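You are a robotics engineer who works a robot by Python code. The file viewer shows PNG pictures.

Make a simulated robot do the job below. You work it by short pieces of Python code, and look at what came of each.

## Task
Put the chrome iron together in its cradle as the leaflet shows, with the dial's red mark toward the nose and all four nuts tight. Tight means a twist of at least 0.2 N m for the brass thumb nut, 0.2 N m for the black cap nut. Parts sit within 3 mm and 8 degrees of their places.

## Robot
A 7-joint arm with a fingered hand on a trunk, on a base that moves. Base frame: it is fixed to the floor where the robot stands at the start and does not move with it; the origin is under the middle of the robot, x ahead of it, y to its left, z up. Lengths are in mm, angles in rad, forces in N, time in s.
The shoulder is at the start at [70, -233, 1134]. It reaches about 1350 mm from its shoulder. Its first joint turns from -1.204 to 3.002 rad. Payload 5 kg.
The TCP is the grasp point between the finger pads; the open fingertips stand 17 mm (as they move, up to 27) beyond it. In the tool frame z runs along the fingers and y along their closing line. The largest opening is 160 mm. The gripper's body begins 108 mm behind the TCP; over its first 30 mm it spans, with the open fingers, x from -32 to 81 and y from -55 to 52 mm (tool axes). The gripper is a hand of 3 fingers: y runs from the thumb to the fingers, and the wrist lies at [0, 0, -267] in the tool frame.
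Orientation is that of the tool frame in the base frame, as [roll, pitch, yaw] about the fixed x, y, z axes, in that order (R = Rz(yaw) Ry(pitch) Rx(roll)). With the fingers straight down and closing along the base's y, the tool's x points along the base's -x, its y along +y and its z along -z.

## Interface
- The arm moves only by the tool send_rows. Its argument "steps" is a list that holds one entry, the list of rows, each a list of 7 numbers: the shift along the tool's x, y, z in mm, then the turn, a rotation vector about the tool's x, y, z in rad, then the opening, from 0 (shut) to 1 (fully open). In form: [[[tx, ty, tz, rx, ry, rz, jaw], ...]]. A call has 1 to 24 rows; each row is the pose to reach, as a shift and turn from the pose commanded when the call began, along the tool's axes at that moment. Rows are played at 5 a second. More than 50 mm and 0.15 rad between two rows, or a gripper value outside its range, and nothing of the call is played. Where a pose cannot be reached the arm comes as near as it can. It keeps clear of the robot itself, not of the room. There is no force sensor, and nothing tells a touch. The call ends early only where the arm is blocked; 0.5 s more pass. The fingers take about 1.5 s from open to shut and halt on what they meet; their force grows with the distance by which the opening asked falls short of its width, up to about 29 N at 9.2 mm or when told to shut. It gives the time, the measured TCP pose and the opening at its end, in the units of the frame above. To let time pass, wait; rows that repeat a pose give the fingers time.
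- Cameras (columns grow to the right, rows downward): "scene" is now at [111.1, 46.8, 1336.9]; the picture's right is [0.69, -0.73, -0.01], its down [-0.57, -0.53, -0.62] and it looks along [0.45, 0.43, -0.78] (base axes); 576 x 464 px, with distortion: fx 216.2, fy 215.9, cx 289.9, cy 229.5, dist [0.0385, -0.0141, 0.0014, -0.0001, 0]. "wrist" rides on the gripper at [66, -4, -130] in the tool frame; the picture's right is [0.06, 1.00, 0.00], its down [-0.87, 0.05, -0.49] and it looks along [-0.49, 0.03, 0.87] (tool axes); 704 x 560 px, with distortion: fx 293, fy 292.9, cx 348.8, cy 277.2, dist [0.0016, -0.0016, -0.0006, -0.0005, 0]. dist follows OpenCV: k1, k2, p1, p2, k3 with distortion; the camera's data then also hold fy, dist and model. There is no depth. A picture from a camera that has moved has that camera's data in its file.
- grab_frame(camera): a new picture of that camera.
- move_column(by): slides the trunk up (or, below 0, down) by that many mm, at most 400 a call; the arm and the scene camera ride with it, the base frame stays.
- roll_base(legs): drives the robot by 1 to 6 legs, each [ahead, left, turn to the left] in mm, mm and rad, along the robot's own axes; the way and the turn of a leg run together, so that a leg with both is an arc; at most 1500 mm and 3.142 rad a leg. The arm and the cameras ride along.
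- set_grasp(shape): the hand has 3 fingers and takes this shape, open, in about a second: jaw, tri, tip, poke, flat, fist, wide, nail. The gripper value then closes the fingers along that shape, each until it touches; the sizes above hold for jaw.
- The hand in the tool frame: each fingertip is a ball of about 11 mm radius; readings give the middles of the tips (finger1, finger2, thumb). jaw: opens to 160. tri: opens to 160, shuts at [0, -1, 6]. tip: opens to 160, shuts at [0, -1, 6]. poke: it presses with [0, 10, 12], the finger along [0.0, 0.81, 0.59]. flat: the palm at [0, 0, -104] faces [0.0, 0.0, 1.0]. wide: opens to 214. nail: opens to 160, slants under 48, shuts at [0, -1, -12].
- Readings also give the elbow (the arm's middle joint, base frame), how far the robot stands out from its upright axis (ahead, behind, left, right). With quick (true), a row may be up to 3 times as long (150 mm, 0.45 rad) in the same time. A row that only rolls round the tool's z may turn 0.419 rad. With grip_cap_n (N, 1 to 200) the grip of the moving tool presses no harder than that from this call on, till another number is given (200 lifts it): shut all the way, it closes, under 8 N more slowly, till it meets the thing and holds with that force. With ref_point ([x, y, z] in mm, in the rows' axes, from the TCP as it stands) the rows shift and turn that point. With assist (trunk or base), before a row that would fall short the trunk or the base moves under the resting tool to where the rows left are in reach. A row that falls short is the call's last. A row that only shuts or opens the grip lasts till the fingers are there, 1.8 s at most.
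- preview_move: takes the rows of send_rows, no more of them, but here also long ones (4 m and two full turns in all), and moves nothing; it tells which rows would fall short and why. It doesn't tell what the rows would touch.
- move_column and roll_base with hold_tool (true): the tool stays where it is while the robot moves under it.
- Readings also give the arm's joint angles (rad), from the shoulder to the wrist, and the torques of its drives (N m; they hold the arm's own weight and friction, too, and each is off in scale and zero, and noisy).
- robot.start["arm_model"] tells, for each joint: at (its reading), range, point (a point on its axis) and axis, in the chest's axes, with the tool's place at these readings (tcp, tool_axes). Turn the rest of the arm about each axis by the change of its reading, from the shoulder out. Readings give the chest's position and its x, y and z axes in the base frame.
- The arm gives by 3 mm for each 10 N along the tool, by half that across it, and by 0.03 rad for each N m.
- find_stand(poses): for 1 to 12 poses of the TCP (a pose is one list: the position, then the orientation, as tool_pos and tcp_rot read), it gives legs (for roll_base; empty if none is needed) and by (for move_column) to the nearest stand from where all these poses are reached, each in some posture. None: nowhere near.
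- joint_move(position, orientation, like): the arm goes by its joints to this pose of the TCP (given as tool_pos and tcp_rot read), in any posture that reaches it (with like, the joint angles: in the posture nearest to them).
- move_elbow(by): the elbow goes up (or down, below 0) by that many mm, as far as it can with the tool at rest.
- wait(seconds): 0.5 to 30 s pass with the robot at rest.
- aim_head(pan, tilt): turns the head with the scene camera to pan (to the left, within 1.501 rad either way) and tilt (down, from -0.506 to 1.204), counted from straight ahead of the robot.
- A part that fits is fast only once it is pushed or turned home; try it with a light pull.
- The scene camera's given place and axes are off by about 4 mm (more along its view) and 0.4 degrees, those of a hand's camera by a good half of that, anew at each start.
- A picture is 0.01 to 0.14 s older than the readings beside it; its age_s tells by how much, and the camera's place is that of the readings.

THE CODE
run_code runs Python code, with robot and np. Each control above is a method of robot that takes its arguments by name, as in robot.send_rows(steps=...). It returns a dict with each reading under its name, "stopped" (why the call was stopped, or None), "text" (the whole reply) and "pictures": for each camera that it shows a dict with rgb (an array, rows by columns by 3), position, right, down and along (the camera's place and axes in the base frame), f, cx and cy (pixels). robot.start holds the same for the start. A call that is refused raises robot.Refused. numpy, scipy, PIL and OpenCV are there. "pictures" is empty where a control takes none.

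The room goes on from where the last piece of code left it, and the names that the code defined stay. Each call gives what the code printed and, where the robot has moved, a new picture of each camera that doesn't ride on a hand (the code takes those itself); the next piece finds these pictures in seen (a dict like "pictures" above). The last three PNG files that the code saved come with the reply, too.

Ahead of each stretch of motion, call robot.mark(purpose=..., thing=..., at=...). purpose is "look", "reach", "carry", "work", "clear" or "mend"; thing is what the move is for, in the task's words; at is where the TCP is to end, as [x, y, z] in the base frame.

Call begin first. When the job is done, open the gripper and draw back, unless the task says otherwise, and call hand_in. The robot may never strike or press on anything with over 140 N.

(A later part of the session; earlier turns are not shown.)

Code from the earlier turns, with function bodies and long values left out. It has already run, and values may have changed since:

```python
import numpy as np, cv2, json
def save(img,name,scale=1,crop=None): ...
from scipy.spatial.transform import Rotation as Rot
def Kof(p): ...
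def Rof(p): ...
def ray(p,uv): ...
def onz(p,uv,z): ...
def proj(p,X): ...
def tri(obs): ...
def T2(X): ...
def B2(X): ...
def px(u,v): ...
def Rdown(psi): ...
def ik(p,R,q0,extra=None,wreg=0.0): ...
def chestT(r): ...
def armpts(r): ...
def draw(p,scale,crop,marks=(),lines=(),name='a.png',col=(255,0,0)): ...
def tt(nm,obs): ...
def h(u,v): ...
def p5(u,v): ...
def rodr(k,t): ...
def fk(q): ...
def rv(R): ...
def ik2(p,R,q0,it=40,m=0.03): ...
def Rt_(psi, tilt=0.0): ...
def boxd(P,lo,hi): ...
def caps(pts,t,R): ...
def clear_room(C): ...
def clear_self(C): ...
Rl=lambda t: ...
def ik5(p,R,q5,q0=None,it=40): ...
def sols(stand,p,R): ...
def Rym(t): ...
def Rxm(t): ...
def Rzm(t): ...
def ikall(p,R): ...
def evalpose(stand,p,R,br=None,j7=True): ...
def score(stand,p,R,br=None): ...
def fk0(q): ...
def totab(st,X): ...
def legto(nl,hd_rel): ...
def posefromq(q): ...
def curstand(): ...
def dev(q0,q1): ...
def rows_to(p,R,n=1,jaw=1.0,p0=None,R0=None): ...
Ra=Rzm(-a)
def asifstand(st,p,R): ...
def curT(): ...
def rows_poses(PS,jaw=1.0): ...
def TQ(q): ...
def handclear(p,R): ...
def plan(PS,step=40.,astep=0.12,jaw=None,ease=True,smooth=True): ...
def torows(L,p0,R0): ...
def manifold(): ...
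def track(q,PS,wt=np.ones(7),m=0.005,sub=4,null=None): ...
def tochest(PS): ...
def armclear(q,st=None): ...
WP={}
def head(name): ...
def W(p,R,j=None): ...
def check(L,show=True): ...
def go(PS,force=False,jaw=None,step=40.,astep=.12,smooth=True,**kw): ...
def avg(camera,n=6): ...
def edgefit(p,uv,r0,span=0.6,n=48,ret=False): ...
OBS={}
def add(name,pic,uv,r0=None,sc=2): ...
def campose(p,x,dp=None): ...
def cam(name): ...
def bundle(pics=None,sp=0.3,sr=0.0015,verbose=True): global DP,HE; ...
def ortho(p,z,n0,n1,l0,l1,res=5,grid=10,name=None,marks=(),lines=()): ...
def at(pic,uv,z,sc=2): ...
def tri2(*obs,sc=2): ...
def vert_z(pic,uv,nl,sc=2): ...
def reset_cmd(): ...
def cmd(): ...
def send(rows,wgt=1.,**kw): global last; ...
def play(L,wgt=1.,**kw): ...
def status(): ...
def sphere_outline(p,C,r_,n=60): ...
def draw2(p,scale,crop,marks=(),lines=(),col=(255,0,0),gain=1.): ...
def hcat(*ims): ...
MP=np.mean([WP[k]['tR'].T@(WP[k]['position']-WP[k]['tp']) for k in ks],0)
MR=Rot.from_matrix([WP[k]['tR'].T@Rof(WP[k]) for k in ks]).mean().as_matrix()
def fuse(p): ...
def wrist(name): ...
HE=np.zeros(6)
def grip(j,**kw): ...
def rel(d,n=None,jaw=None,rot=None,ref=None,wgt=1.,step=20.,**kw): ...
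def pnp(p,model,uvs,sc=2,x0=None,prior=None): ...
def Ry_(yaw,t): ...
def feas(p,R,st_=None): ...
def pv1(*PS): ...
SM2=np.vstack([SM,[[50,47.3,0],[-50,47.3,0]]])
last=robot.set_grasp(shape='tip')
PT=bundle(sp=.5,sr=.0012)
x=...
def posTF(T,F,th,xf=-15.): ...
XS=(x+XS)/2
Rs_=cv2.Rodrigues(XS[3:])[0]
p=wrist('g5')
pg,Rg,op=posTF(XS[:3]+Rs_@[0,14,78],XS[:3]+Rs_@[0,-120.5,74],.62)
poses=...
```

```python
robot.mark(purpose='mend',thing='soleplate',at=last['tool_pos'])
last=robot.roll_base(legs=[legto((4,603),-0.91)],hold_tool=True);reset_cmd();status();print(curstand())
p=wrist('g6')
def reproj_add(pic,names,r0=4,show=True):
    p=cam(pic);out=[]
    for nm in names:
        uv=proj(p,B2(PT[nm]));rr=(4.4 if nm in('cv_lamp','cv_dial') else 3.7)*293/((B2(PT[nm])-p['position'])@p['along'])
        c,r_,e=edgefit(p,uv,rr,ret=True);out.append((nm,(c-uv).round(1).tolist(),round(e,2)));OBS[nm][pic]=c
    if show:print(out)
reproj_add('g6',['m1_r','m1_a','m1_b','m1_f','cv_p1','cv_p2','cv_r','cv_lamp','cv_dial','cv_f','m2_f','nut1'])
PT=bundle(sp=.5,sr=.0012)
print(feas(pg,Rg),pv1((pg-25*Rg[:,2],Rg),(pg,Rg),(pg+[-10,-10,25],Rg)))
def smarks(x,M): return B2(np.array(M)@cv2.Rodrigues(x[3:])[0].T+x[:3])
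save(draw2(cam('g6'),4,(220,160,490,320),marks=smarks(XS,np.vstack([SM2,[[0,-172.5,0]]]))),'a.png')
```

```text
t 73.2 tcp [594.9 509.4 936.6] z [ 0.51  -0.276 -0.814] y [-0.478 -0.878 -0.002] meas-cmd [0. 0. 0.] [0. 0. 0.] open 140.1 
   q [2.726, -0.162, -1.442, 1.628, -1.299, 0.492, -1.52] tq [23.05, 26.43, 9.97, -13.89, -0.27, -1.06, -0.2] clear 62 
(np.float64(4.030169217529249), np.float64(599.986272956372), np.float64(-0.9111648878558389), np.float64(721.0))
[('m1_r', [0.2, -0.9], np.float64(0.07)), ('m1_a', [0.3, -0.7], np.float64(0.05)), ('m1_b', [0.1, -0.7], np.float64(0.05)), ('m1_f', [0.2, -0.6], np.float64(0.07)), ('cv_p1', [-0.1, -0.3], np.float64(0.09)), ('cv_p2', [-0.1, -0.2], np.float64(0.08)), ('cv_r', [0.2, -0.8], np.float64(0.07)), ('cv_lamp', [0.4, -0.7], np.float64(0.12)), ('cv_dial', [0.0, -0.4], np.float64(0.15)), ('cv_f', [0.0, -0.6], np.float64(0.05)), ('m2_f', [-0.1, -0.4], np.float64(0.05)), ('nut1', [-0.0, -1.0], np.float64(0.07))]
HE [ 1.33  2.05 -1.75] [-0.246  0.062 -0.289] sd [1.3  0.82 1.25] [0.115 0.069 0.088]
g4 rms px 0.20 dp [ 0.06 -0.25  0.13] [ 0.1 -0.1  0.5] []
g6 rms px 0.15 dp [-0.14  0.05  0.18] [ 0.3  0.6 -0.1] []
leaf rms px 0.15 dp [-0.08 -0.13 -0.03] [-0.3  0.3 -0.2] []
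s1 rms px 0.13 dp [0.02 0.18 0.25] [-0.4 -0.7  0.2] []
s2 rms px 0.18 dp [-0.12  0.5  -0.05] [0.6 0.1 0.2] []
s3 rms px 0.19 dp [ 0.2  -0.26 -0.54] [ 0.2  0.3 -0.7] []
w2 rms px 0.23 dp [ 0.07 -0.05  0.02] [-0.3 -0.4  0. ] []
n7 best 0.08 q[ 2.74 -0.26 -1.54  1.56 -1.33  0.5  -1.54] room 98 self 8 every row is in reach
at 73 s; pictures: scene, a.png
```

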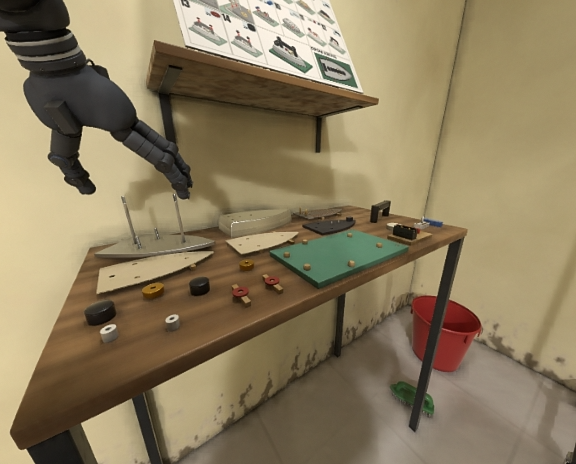

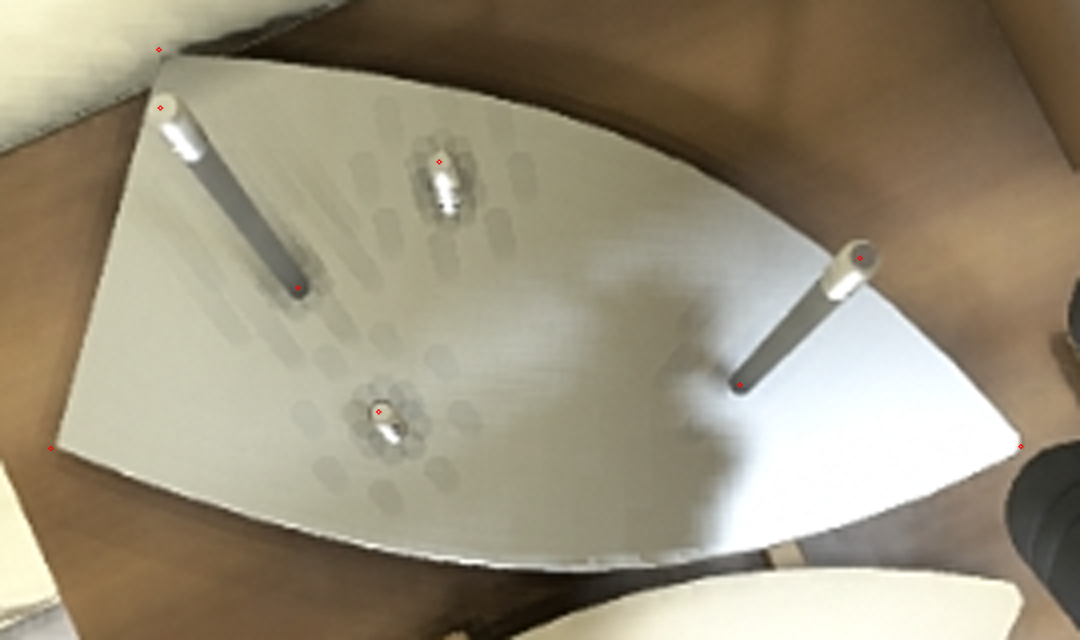

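```python
robot.mark(purpose='mend',thing='soleplate',at=B2(pg).tolist())
go([W(pg-18*Rg[:,2],Rg,.83),W(pg,Rg,.8)],step=25)
p=wrist('g7');save(draw2(cam('g7'),3,(150,150,570,420),marks=smarks(XS,SM2)),'a.png')
tp,tR=curT();print([T2(tp+tR@np.array(t_)).round(1) for t_ in last['fingertips']],XS[:3]+Rs_@[0,14,78],XS[:3]+Rs_@[0,-120.5,74])
```

```text
rows 4 err 0.0 clear min 65 end 85 q end [ 2.74 -0.27 -1.53  1.55 -1.34  0.5  -1.55] | every row is in reach
t 75.3 tcp [628.  492.  896.4] z [ 0.437 -0.382 -0.814] y [-0.549 -0.83   0.095] meas-cmd [-0.5  0.6  0.6] [ 0.5  0.1 -1. ] open 127.7 
   q [2.892, -0.264, -1.686, 1.593, -1.089, 0.625, -1.447] tq [18.69, 33.94, 5.46, -14.13, -0.53, -1.06, -0.04] clear 86 
[array([600.2, 421.6, 907.5]), array([580.4, 434. , 889.5]), array([671.2, 553.3, 885.5])] [668.126 545.287 885.005] [584.883 439.611 888.076]
at 75 s; pictures: scene, a.png
```

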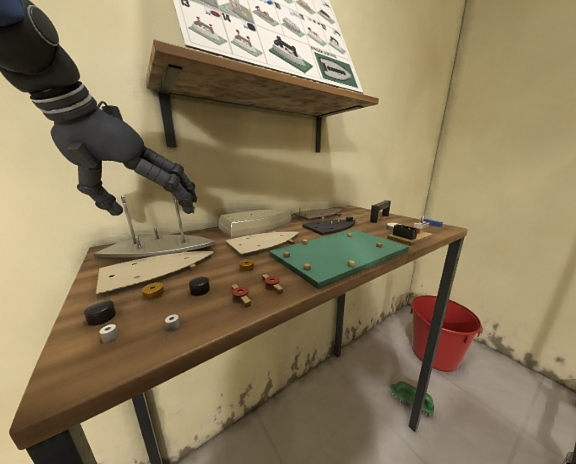

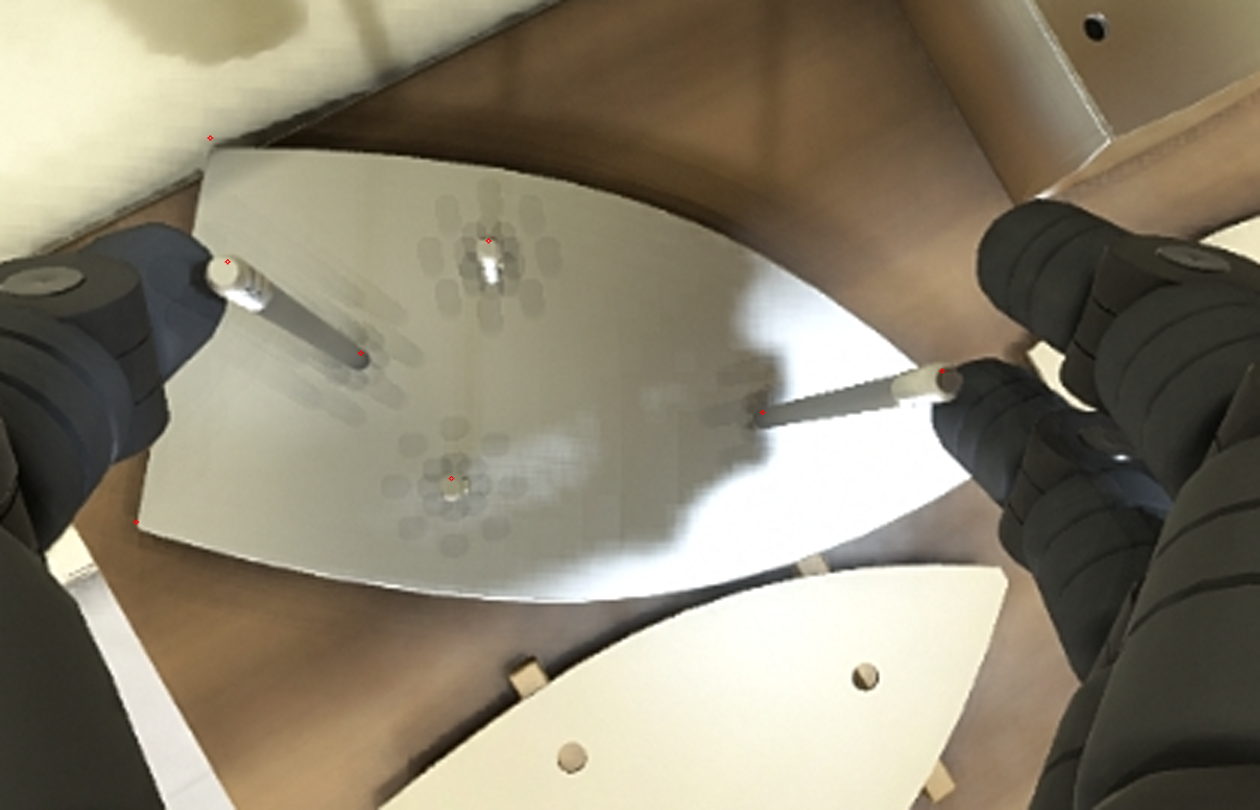

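```python
def camtool(pic):
    """camera placed by the tool reading and the fitted mount only (for things relative to the hand)"""
    p=dict(WP[pic]);R=p['tR']@MR;p['position']=p['tp']+p['tR']@MP+R@HE[:3];R=R@cv2.Rodrigues(HE[3:])[0];p['right'],p['down'],p['along']=R.T;return p
def cr(crop,sc,uvs): return [((crop[0]+(u+.5)/sc-.5)*2+.5,(crop[1]+(v+.5)/sc-.5)*2+.5) for u,v in uvs]
x,e=pnp(camtool('g7'),SM2[[0,1,2,3,4,5,7]],cr((150,150),3,[(223,272),(951,381),(489,247),(451,486),(362,359),(763,420),(136,528)]),x0=XS);print(x,e,XS)
Rq=cv2.Rodrigues(x[3:])[0];tips=[Rq.T@(T2(tp+tR@np.array(t_))-x[:3]) for t_ in last['fingertips']];print(np.round(tips,1))
print('closing dir in sole axes',Rq.T@Ra.T@tR[:,1])
```

```text
[655.225 531.104 810.127  -0.054   0.017  -0.668] 0.9838032667746575 [657.02  531.022 807.848  -0.051   0.016  -0.667]
[[  24.9 -125.3   90.5]
 [   1.6 -126.8   72.4]
 [  -1.1   23.1   76.8]]
closing dir in sole axes [ 0.084 -0.996  0.04 ]
at 75 s; pictures: none, as the robot has not moved
```

```python
grip(0.62,grip_cap_n=20);status()
p=wrist('g8');save(draw2(camtool('g8'),3,(150,150,570,420),marks=smarks(x,SM2)),'a.png')
```

```text
opening 93.5 tips [[14.8, 49.3, 6.4], [-14.6, 62.9, 6.2], [0.0, -64.5, 4.8]]
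t 76.8 tcp [628.  492.  896.2] z [ 0.439 -0.383 -0.813] y [-0.548 -0.831  0.096] meas-cmd [-0.3  0.4  0.2] [-0.8 -0.8  0.2] open 93.5 
   q [2.892, -0.264, -1.686, 1.593, -1.089, 0.627, -1.449] tq [17.65, 34.08, 5.11, -14.75, -0.84, -1.34, 0.01] clear 86
at 77 s; pictures: scene, a.png
```

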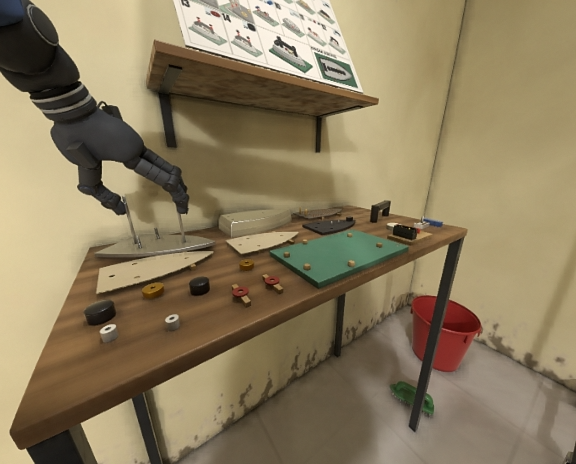

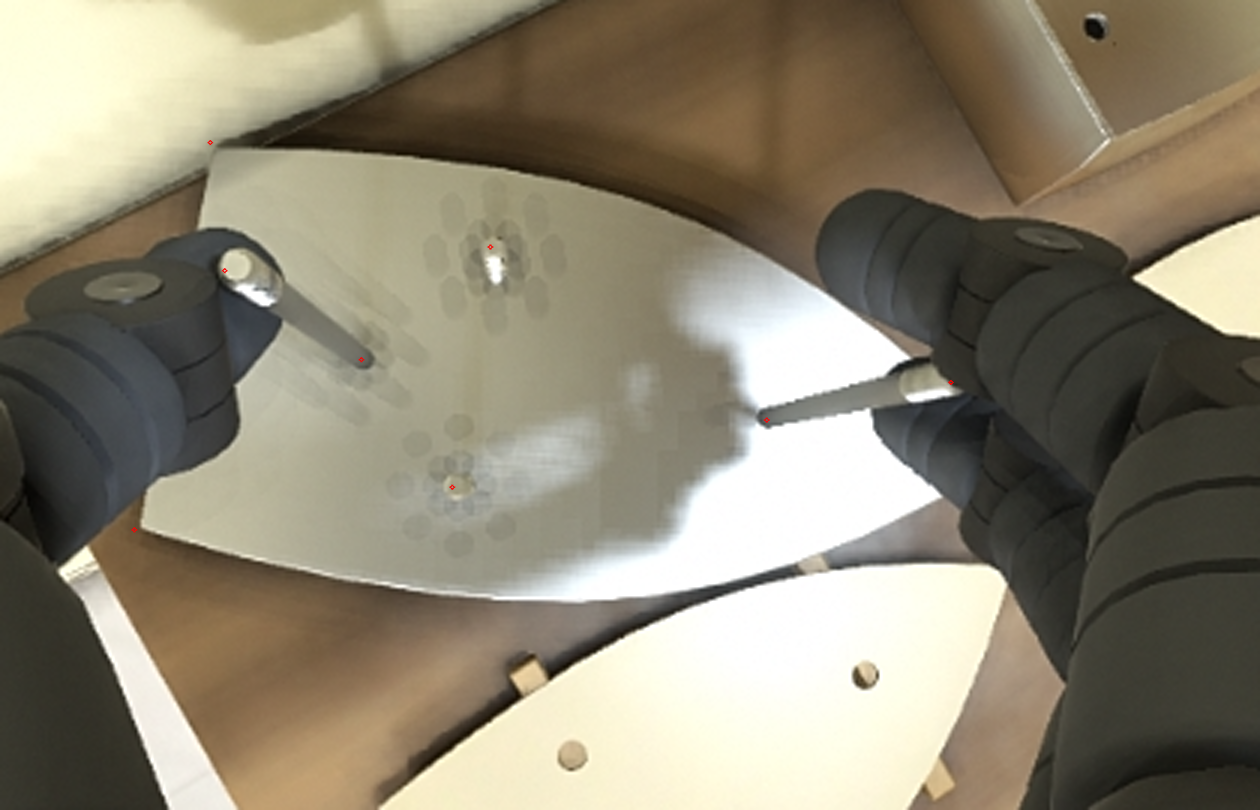

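```python
robot.mark(purpose='carry',thing='soleplate',at=B2([388,198,895]).tolist())
p0=T2(curT()[0]);R0=Ra.T@curT()[1]
go([W(p0+[-2,-1,8],R0),W(p0+[-8,-3,28],R0)],step=9);print(last['fingertips'])
p=wrist('g9');save(hcat(draw2(WP['g8'],2,(150,180,550,440)),draw2(p,2,(150,180,550,440))),'a.png');save(head('h')['rgb'],'b.png',5,(60,150,280,330))
```

```text
rows 5 err 0.0 clear min 64 end 64 q end [ 2.92 -0.24 -1.69  1.57 -1.1   0.67 -1.49] | every row is in reach
t 78.3 tcp [621.4 490.1 923.5] z [ 0.44  -0.381 -0.813] y [-0.546 -0.832  0.094] meas-cmd [ 0.8  1.2 -0.3] [ 1.1 -1.6  1.4] open 96.6 
   q [2.869, -0.243, -1.641, 1.557, -1.183, 0.627, -1.52] tq [18.68, 32.18, 6.02, -15.72, -0.69, -1.0, 0.04] clear 62 
[[15.2, 60.0, 5.5], [-15.4, 60.0, 6.8], [-0.2, -61.1, 3.7]]
at 78 s; pictures: scene, a.png, b.png
```

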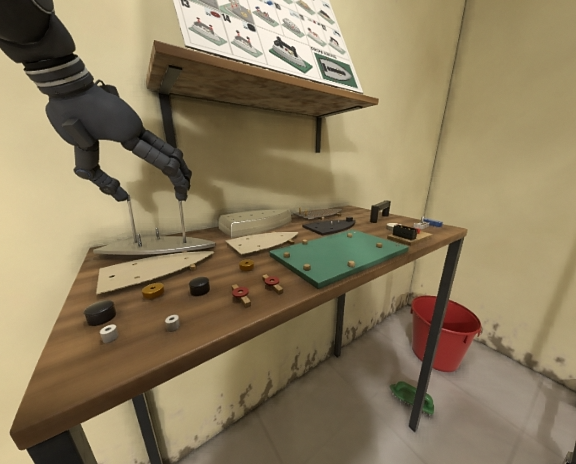

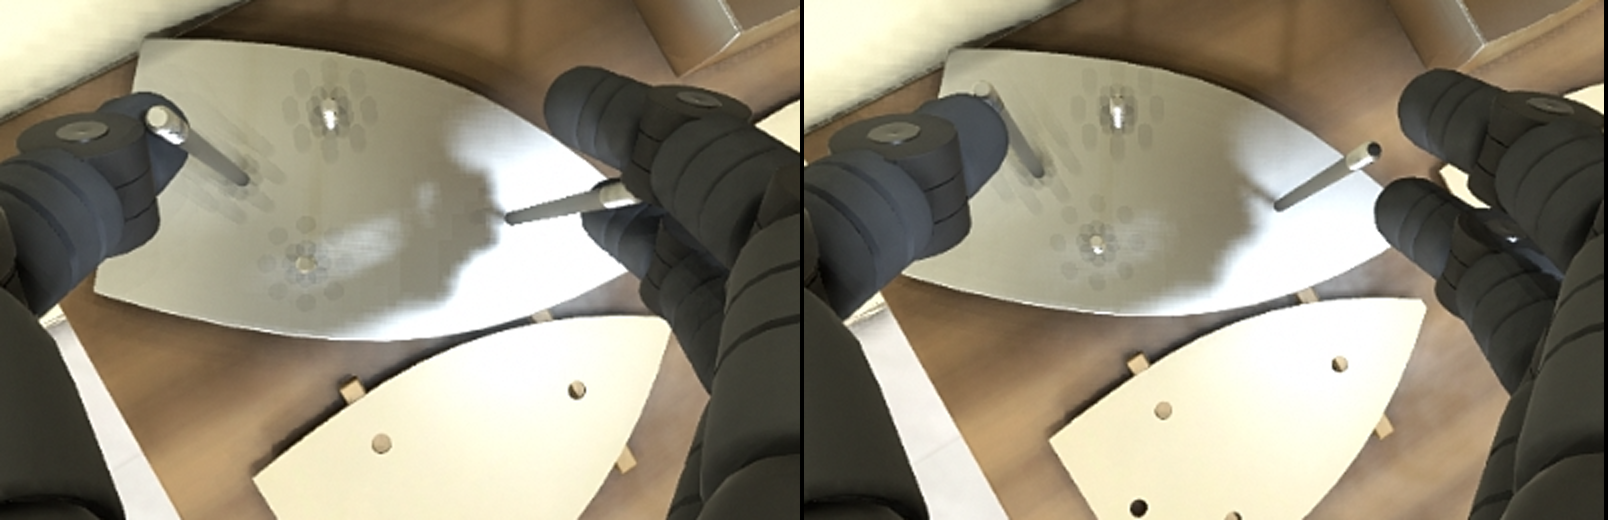

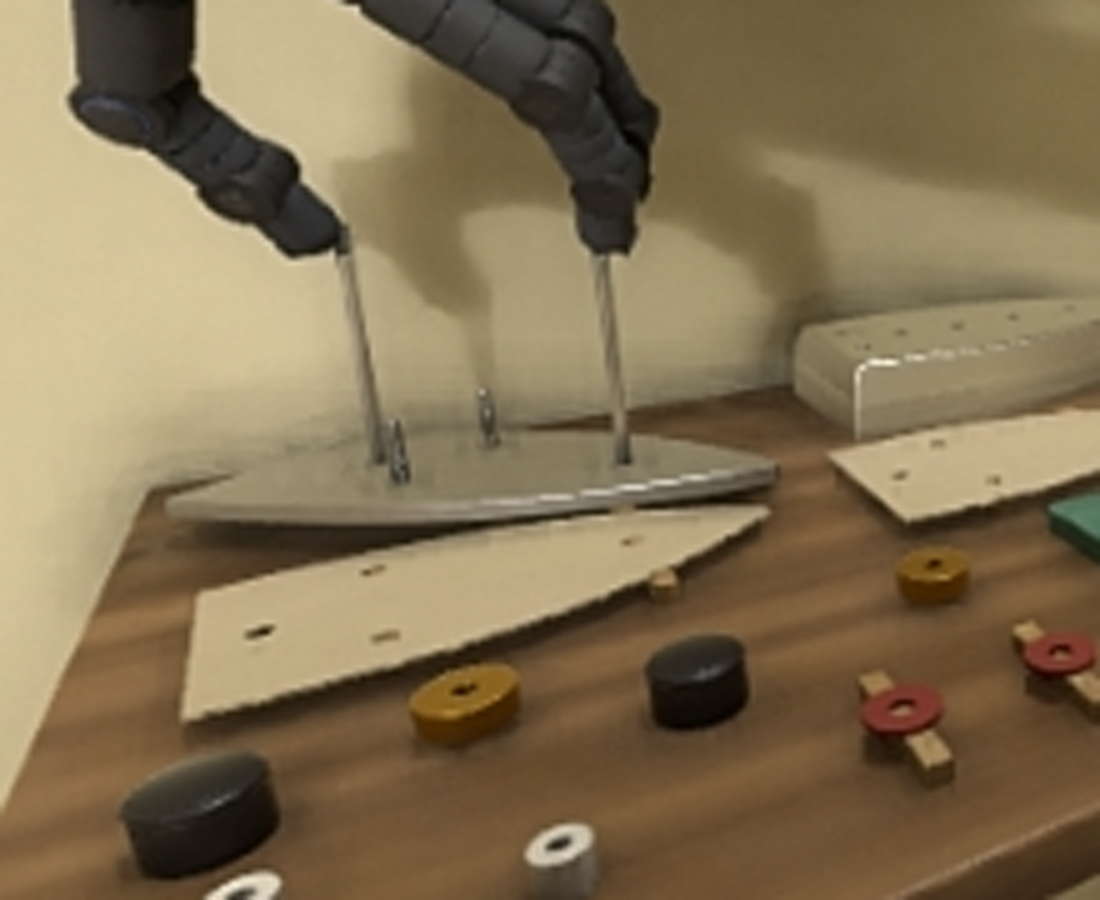

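```python
x9,e=pnp('g9',SM2[[1,2,3,4,5]],[(300+1375-804,360+150),(300+1117-804,360+103),(300+1097-804,360+241),(300+1040-804,360+172),(300+1280-804,360+206)],x0=x);print(x9,e,x)
save(draw2(cam('g9'),4,(170,170,500,400),marks=smarks(XS,SM2)),'a.png')
p=head('h3');save(draw2(p,10,(85,225,225,300),gain=1.2),'b.png')
```

```text
[656.703 531.152 810.872   0.015   0.083  -0.651] 0.4944758727226599 [655.225 531.104 810.127  -0.054   0.017  -0.668]
at 78 s; pictures: a.png, b.png
```

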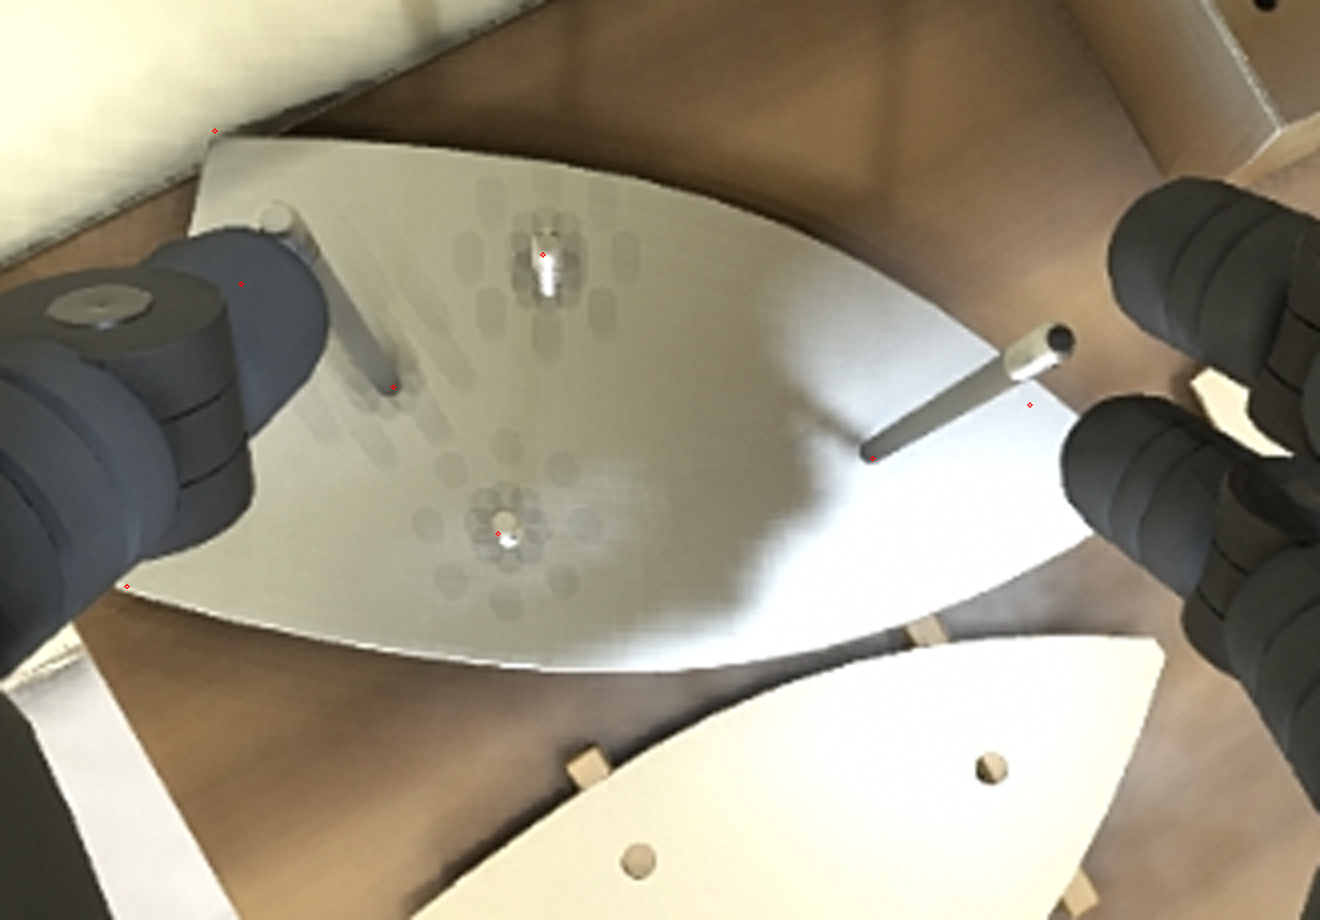

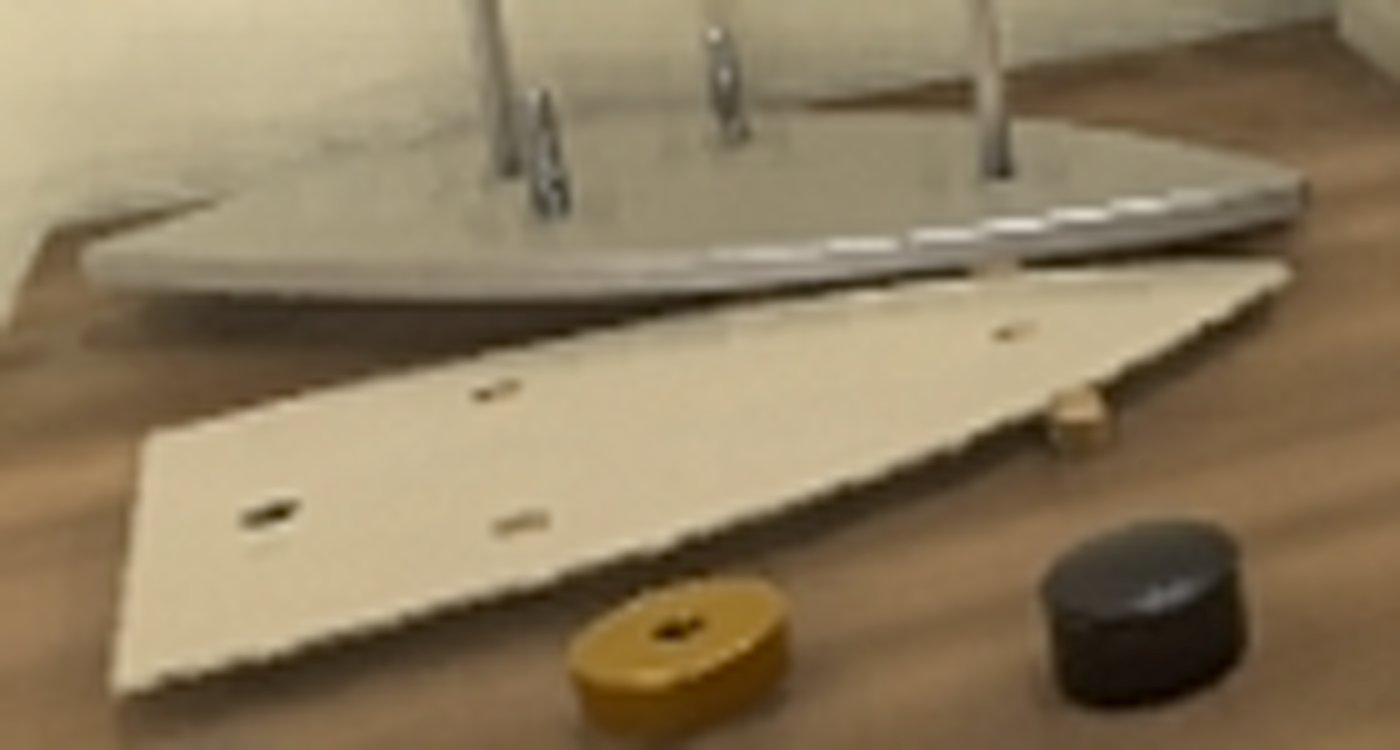

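```python
robot.mark(purpose='mend',thing='soleplate',at=B2(pg).tolist())
grip(0.8,grip_cap_n=200);status()
p=wrist('g10');save(draw2(cam('g10'),4,(170,170,500,400),marks=smarks(XS,SM2)),'a.png')
```

```text
opening 128.2 tips [[15.4, 74.1, 5.8], [-14.7, 73.9, 6.3], [0.0, -75.8, 5.6]]
t 79.3 tcp [621.4 490.  923.5] z [ 0.44  -0.381 -0.813] y [-0.548 -0.831  0.094] meas-cmd [ 0.7  0.9 -0.3] [ 0.9 -1.4 -0.5] open 128.2 
   q [2.869, -0.244, -1.641, 1.557, -1.183, 0.627, -1.518] tq [18.9, 31.71, 6.11, -14.18, -0.39, -1.01, -0.03] clear 63
at 79 s; pictures: scene, a.png
```

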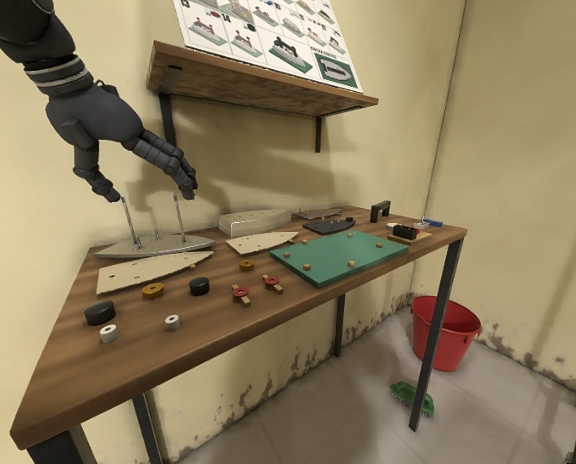

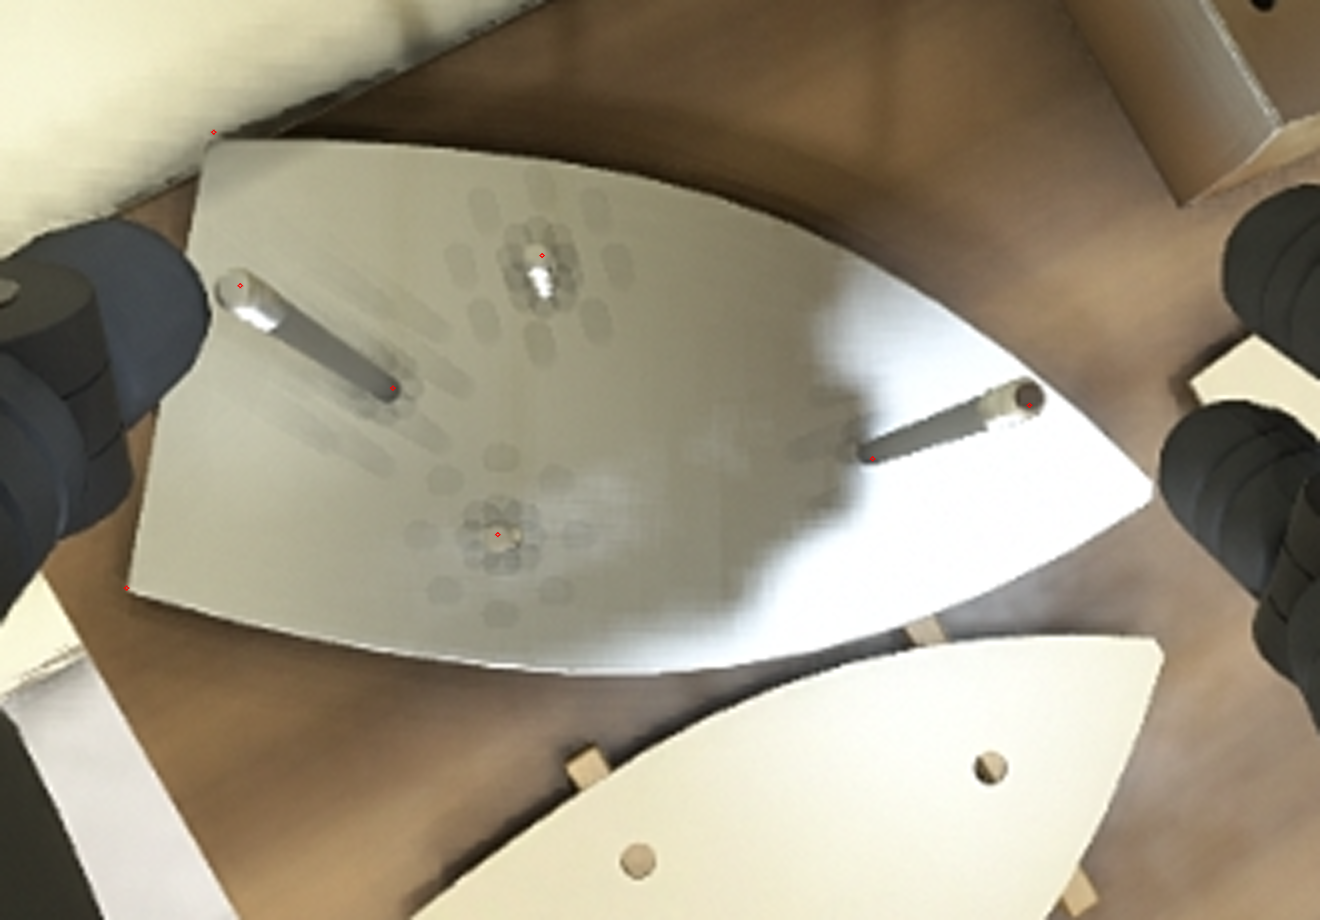

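```python
x10,e=pnp('g10',SM2[[0,1,2,3,4,5,7]],cr((170,170),4,[(232,289),(1029,398),(540,257),(498,538),(391,393),(868,456),(130,591)]),x0=x);print(x10,e)
Rs_=cv2.Rodrigues(x10[3:])[0]
pg,Rg,op=posTF(x10[:3]+Rs_@[0,14,83],x10[:3]+Rs_@[0,-120.5,79],.62)
go([W(pg,Rg,.8)],step=15)
grip(0.0);status()
p=wrist('g11');save(draw2(camtool('g11'),3,(150,150,570,420),marks=smarks(x10,SM2)),'a.png')
```

```text
[656.439 531.546 807.861  -0.056   0.02   -0.656] 1.1810063556921477
rows 3 err 0.0 clear min 67 end 81 q end [ 2.85 -0.26 -1.64  1.57 -1.17  0.6  -1.5 ] | every row is in reach
t 80.3 tcp [629.2 489.5 900.5] z [ 0.436 -0.384 -0.814] y [-0.542 -0.834  0.103] meas-cmd [ 0.2 -0.9 -0.3] [ 1.  -0.1 -4.8] open 128.0 
   q [2.848, -0.262, -1.642, 1.573, -1.171, 0.595, -1.501] tq [20.04, 34.14, 6.61, -15.42, -0.48, -1.2, -0.09] clear 81 
opening 101.3 tips [[15.2, 54.9, 6.7], [-14.4, 61.8, 5.7], [-0.6, -69.4, 5.2]]
t 81.8 tcp [628.8 489.3 900.8] z [ 0.436 -0.384 -0.814] y [-0.542 -0.834  0.103] meas-cmd [-0.1 -0.9  0. ] [ 0.9 -0.1 -4.1] open 101.3 
   q [2.848, -0.26, -1.642, 1.574, -1.171, 0.595, -1.501] tq [20.07, 32.77, 6.69, -15.26, -0.42, -1.04, 0.01] clear 80
at 82 s; pictures: scene, a.png
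```

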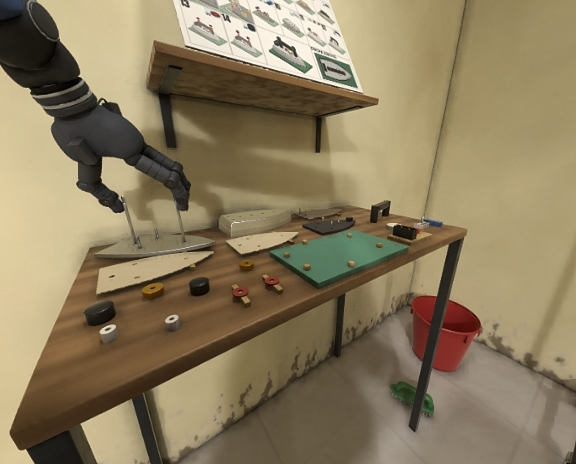

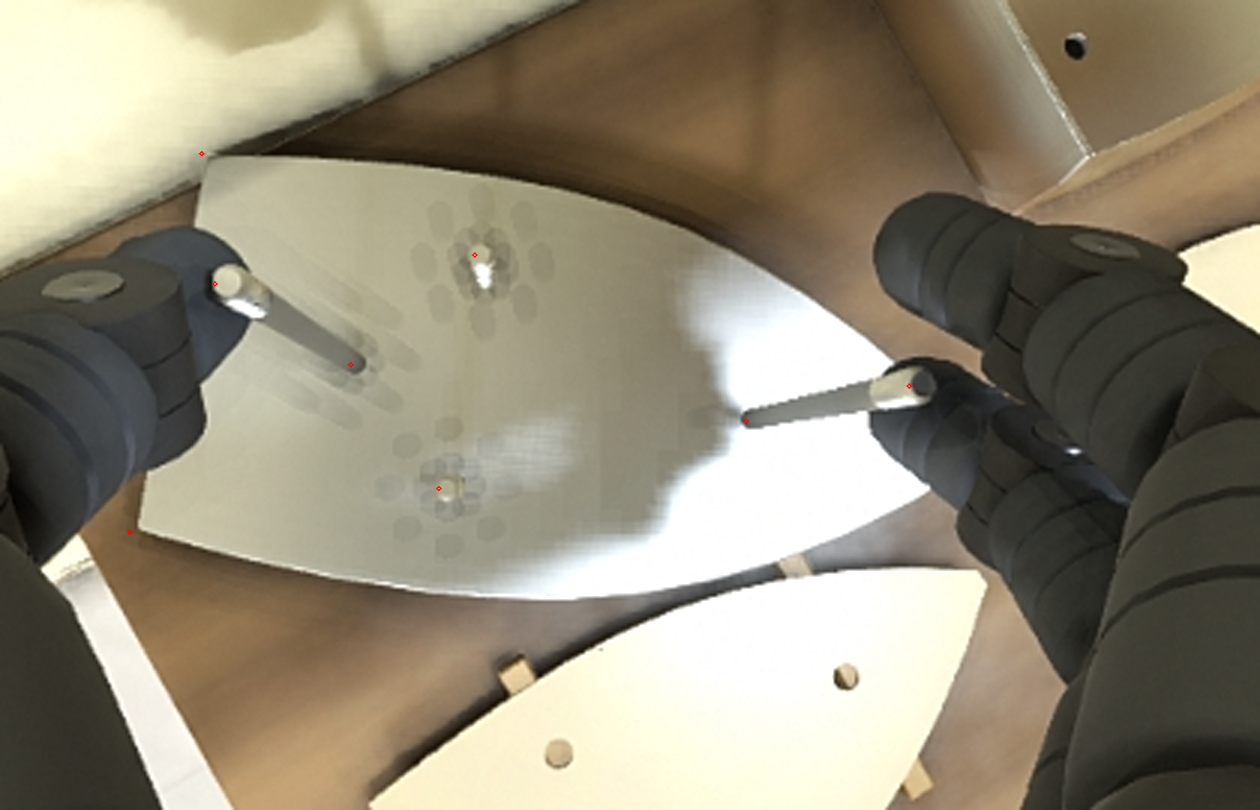

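```python
def wait(t=.5):
    global last
    last=robot.wait(seconds=t);print(last['clock'],'opening',last['opening'],'tips',last['fingertips'],'tq',last['joint torques'],T2(last['tool_pos']).round(1))
wait(1.0)
```

```text
82.8 opening 90.9 tips [[15.3, 40.9, 6.2], [-14.4, 61.8, 5.7], [0.1, -70.7, 4.9]] tq [19.38, 32.57, 6.72, -14.63, -0.21, -1.18, -0.04] [628.8 489.4 900.8]
at 83 s; pictures: scene
```

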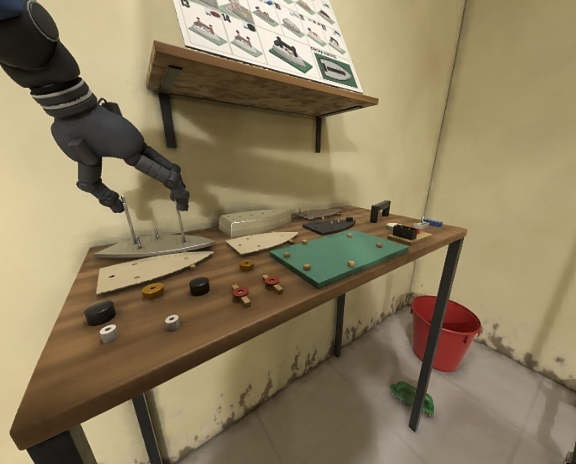

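```python
wait(1.5);wait(1.0)
p=wrist('g12');save(draw2(camtool('g12'),3,(150,150,570,420),marks=smarks(x10,SM2)),'a.png')
```

```text
86.4 opening 21.1 tips [[15.2, -10.0, -1.2], [-14.8, 14.5, 0.7], [0.1, -18.5, 0.5]] tq [19.97, 33.05, 5.87, -14.46, -1.03, -0.67, -0.23] [629.4 489.9 900.8]
87.5 opening 16.3 tips [[14.0, -9.2, 0.1], [-15.6, 10.4, 0.6], [-0.4, -17.5, 0.9]] tq [19.12, 33.04, 5.71, -15.18, -1.11, -0.64, -0.03] [629.3 489.8 900.8]
at 88 s; pictures: scene, a.png
```

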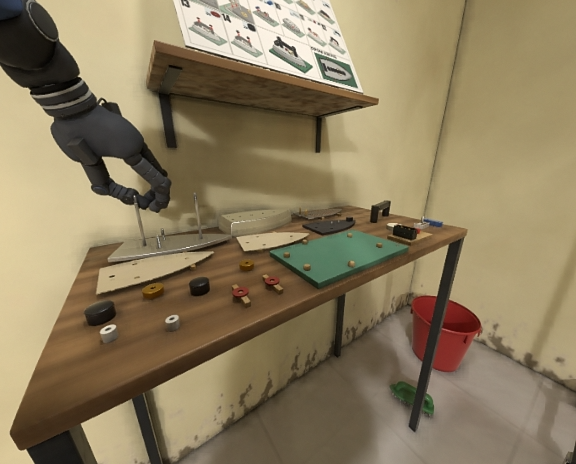

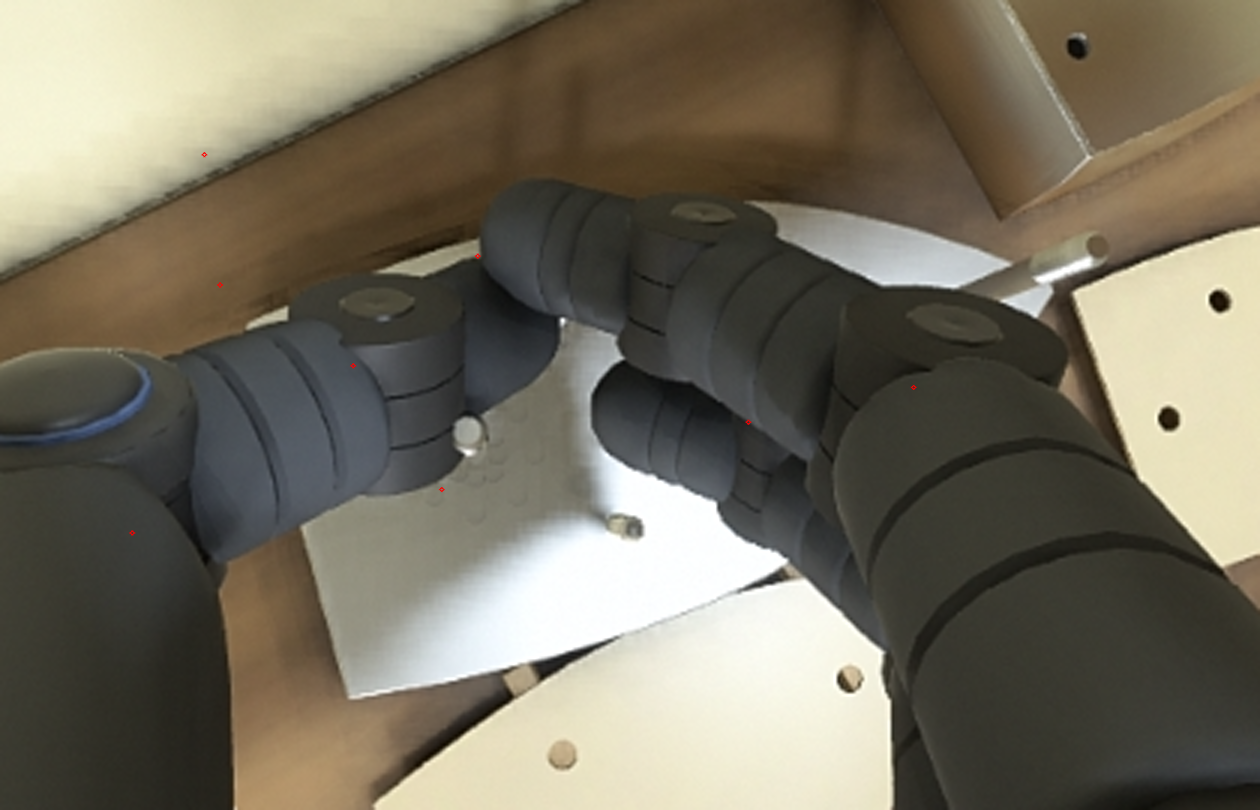

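```python
robot.mark(purpose='mend',thing='soleplate',at=B2([560,480,965]).tolist())
grip(0.3);
p0=T2(curT()[0]);R0=Ra.T@curT()[1]
go([W(p0+[0,0,35],R0,.35),W((565,470,962),Rl(.6),1.)])
p=wrist('g13');save(p['rgb'],'a.png',2);save(head('h')['rgb'],'b.png',5,(80,170,340,330))
```

```text
opening 47.7 tips [[14.6, 33.9, 6.6], [-14.9, 34.4, 6.4], [-0.1, -37.6, 5.8]]
rows 7 err 0.0 clear min 4 end 4 q end [ 2.71  0.09 -1.55  1.79 -0.91  0.57 -1.86] | every row is in reach
t 91.3 tcp [564. 471. 963.] z [ 0.563 -0.    -0.826] y [ 0.001 -1.     0.   ] meas-cmd [-1.   0.4  0.9] [-0.6  1.3 -2.1] open 159.0 
   q [2.653, 0.068, -1.48, 1.766, -1.016, 0.546, -1.906] tq [26.34, 16.27, 12.13, -14.19, 0.63, -0.94, -0.09] clear 6
at 91 s; pictures: scene, a.png, b.png
```

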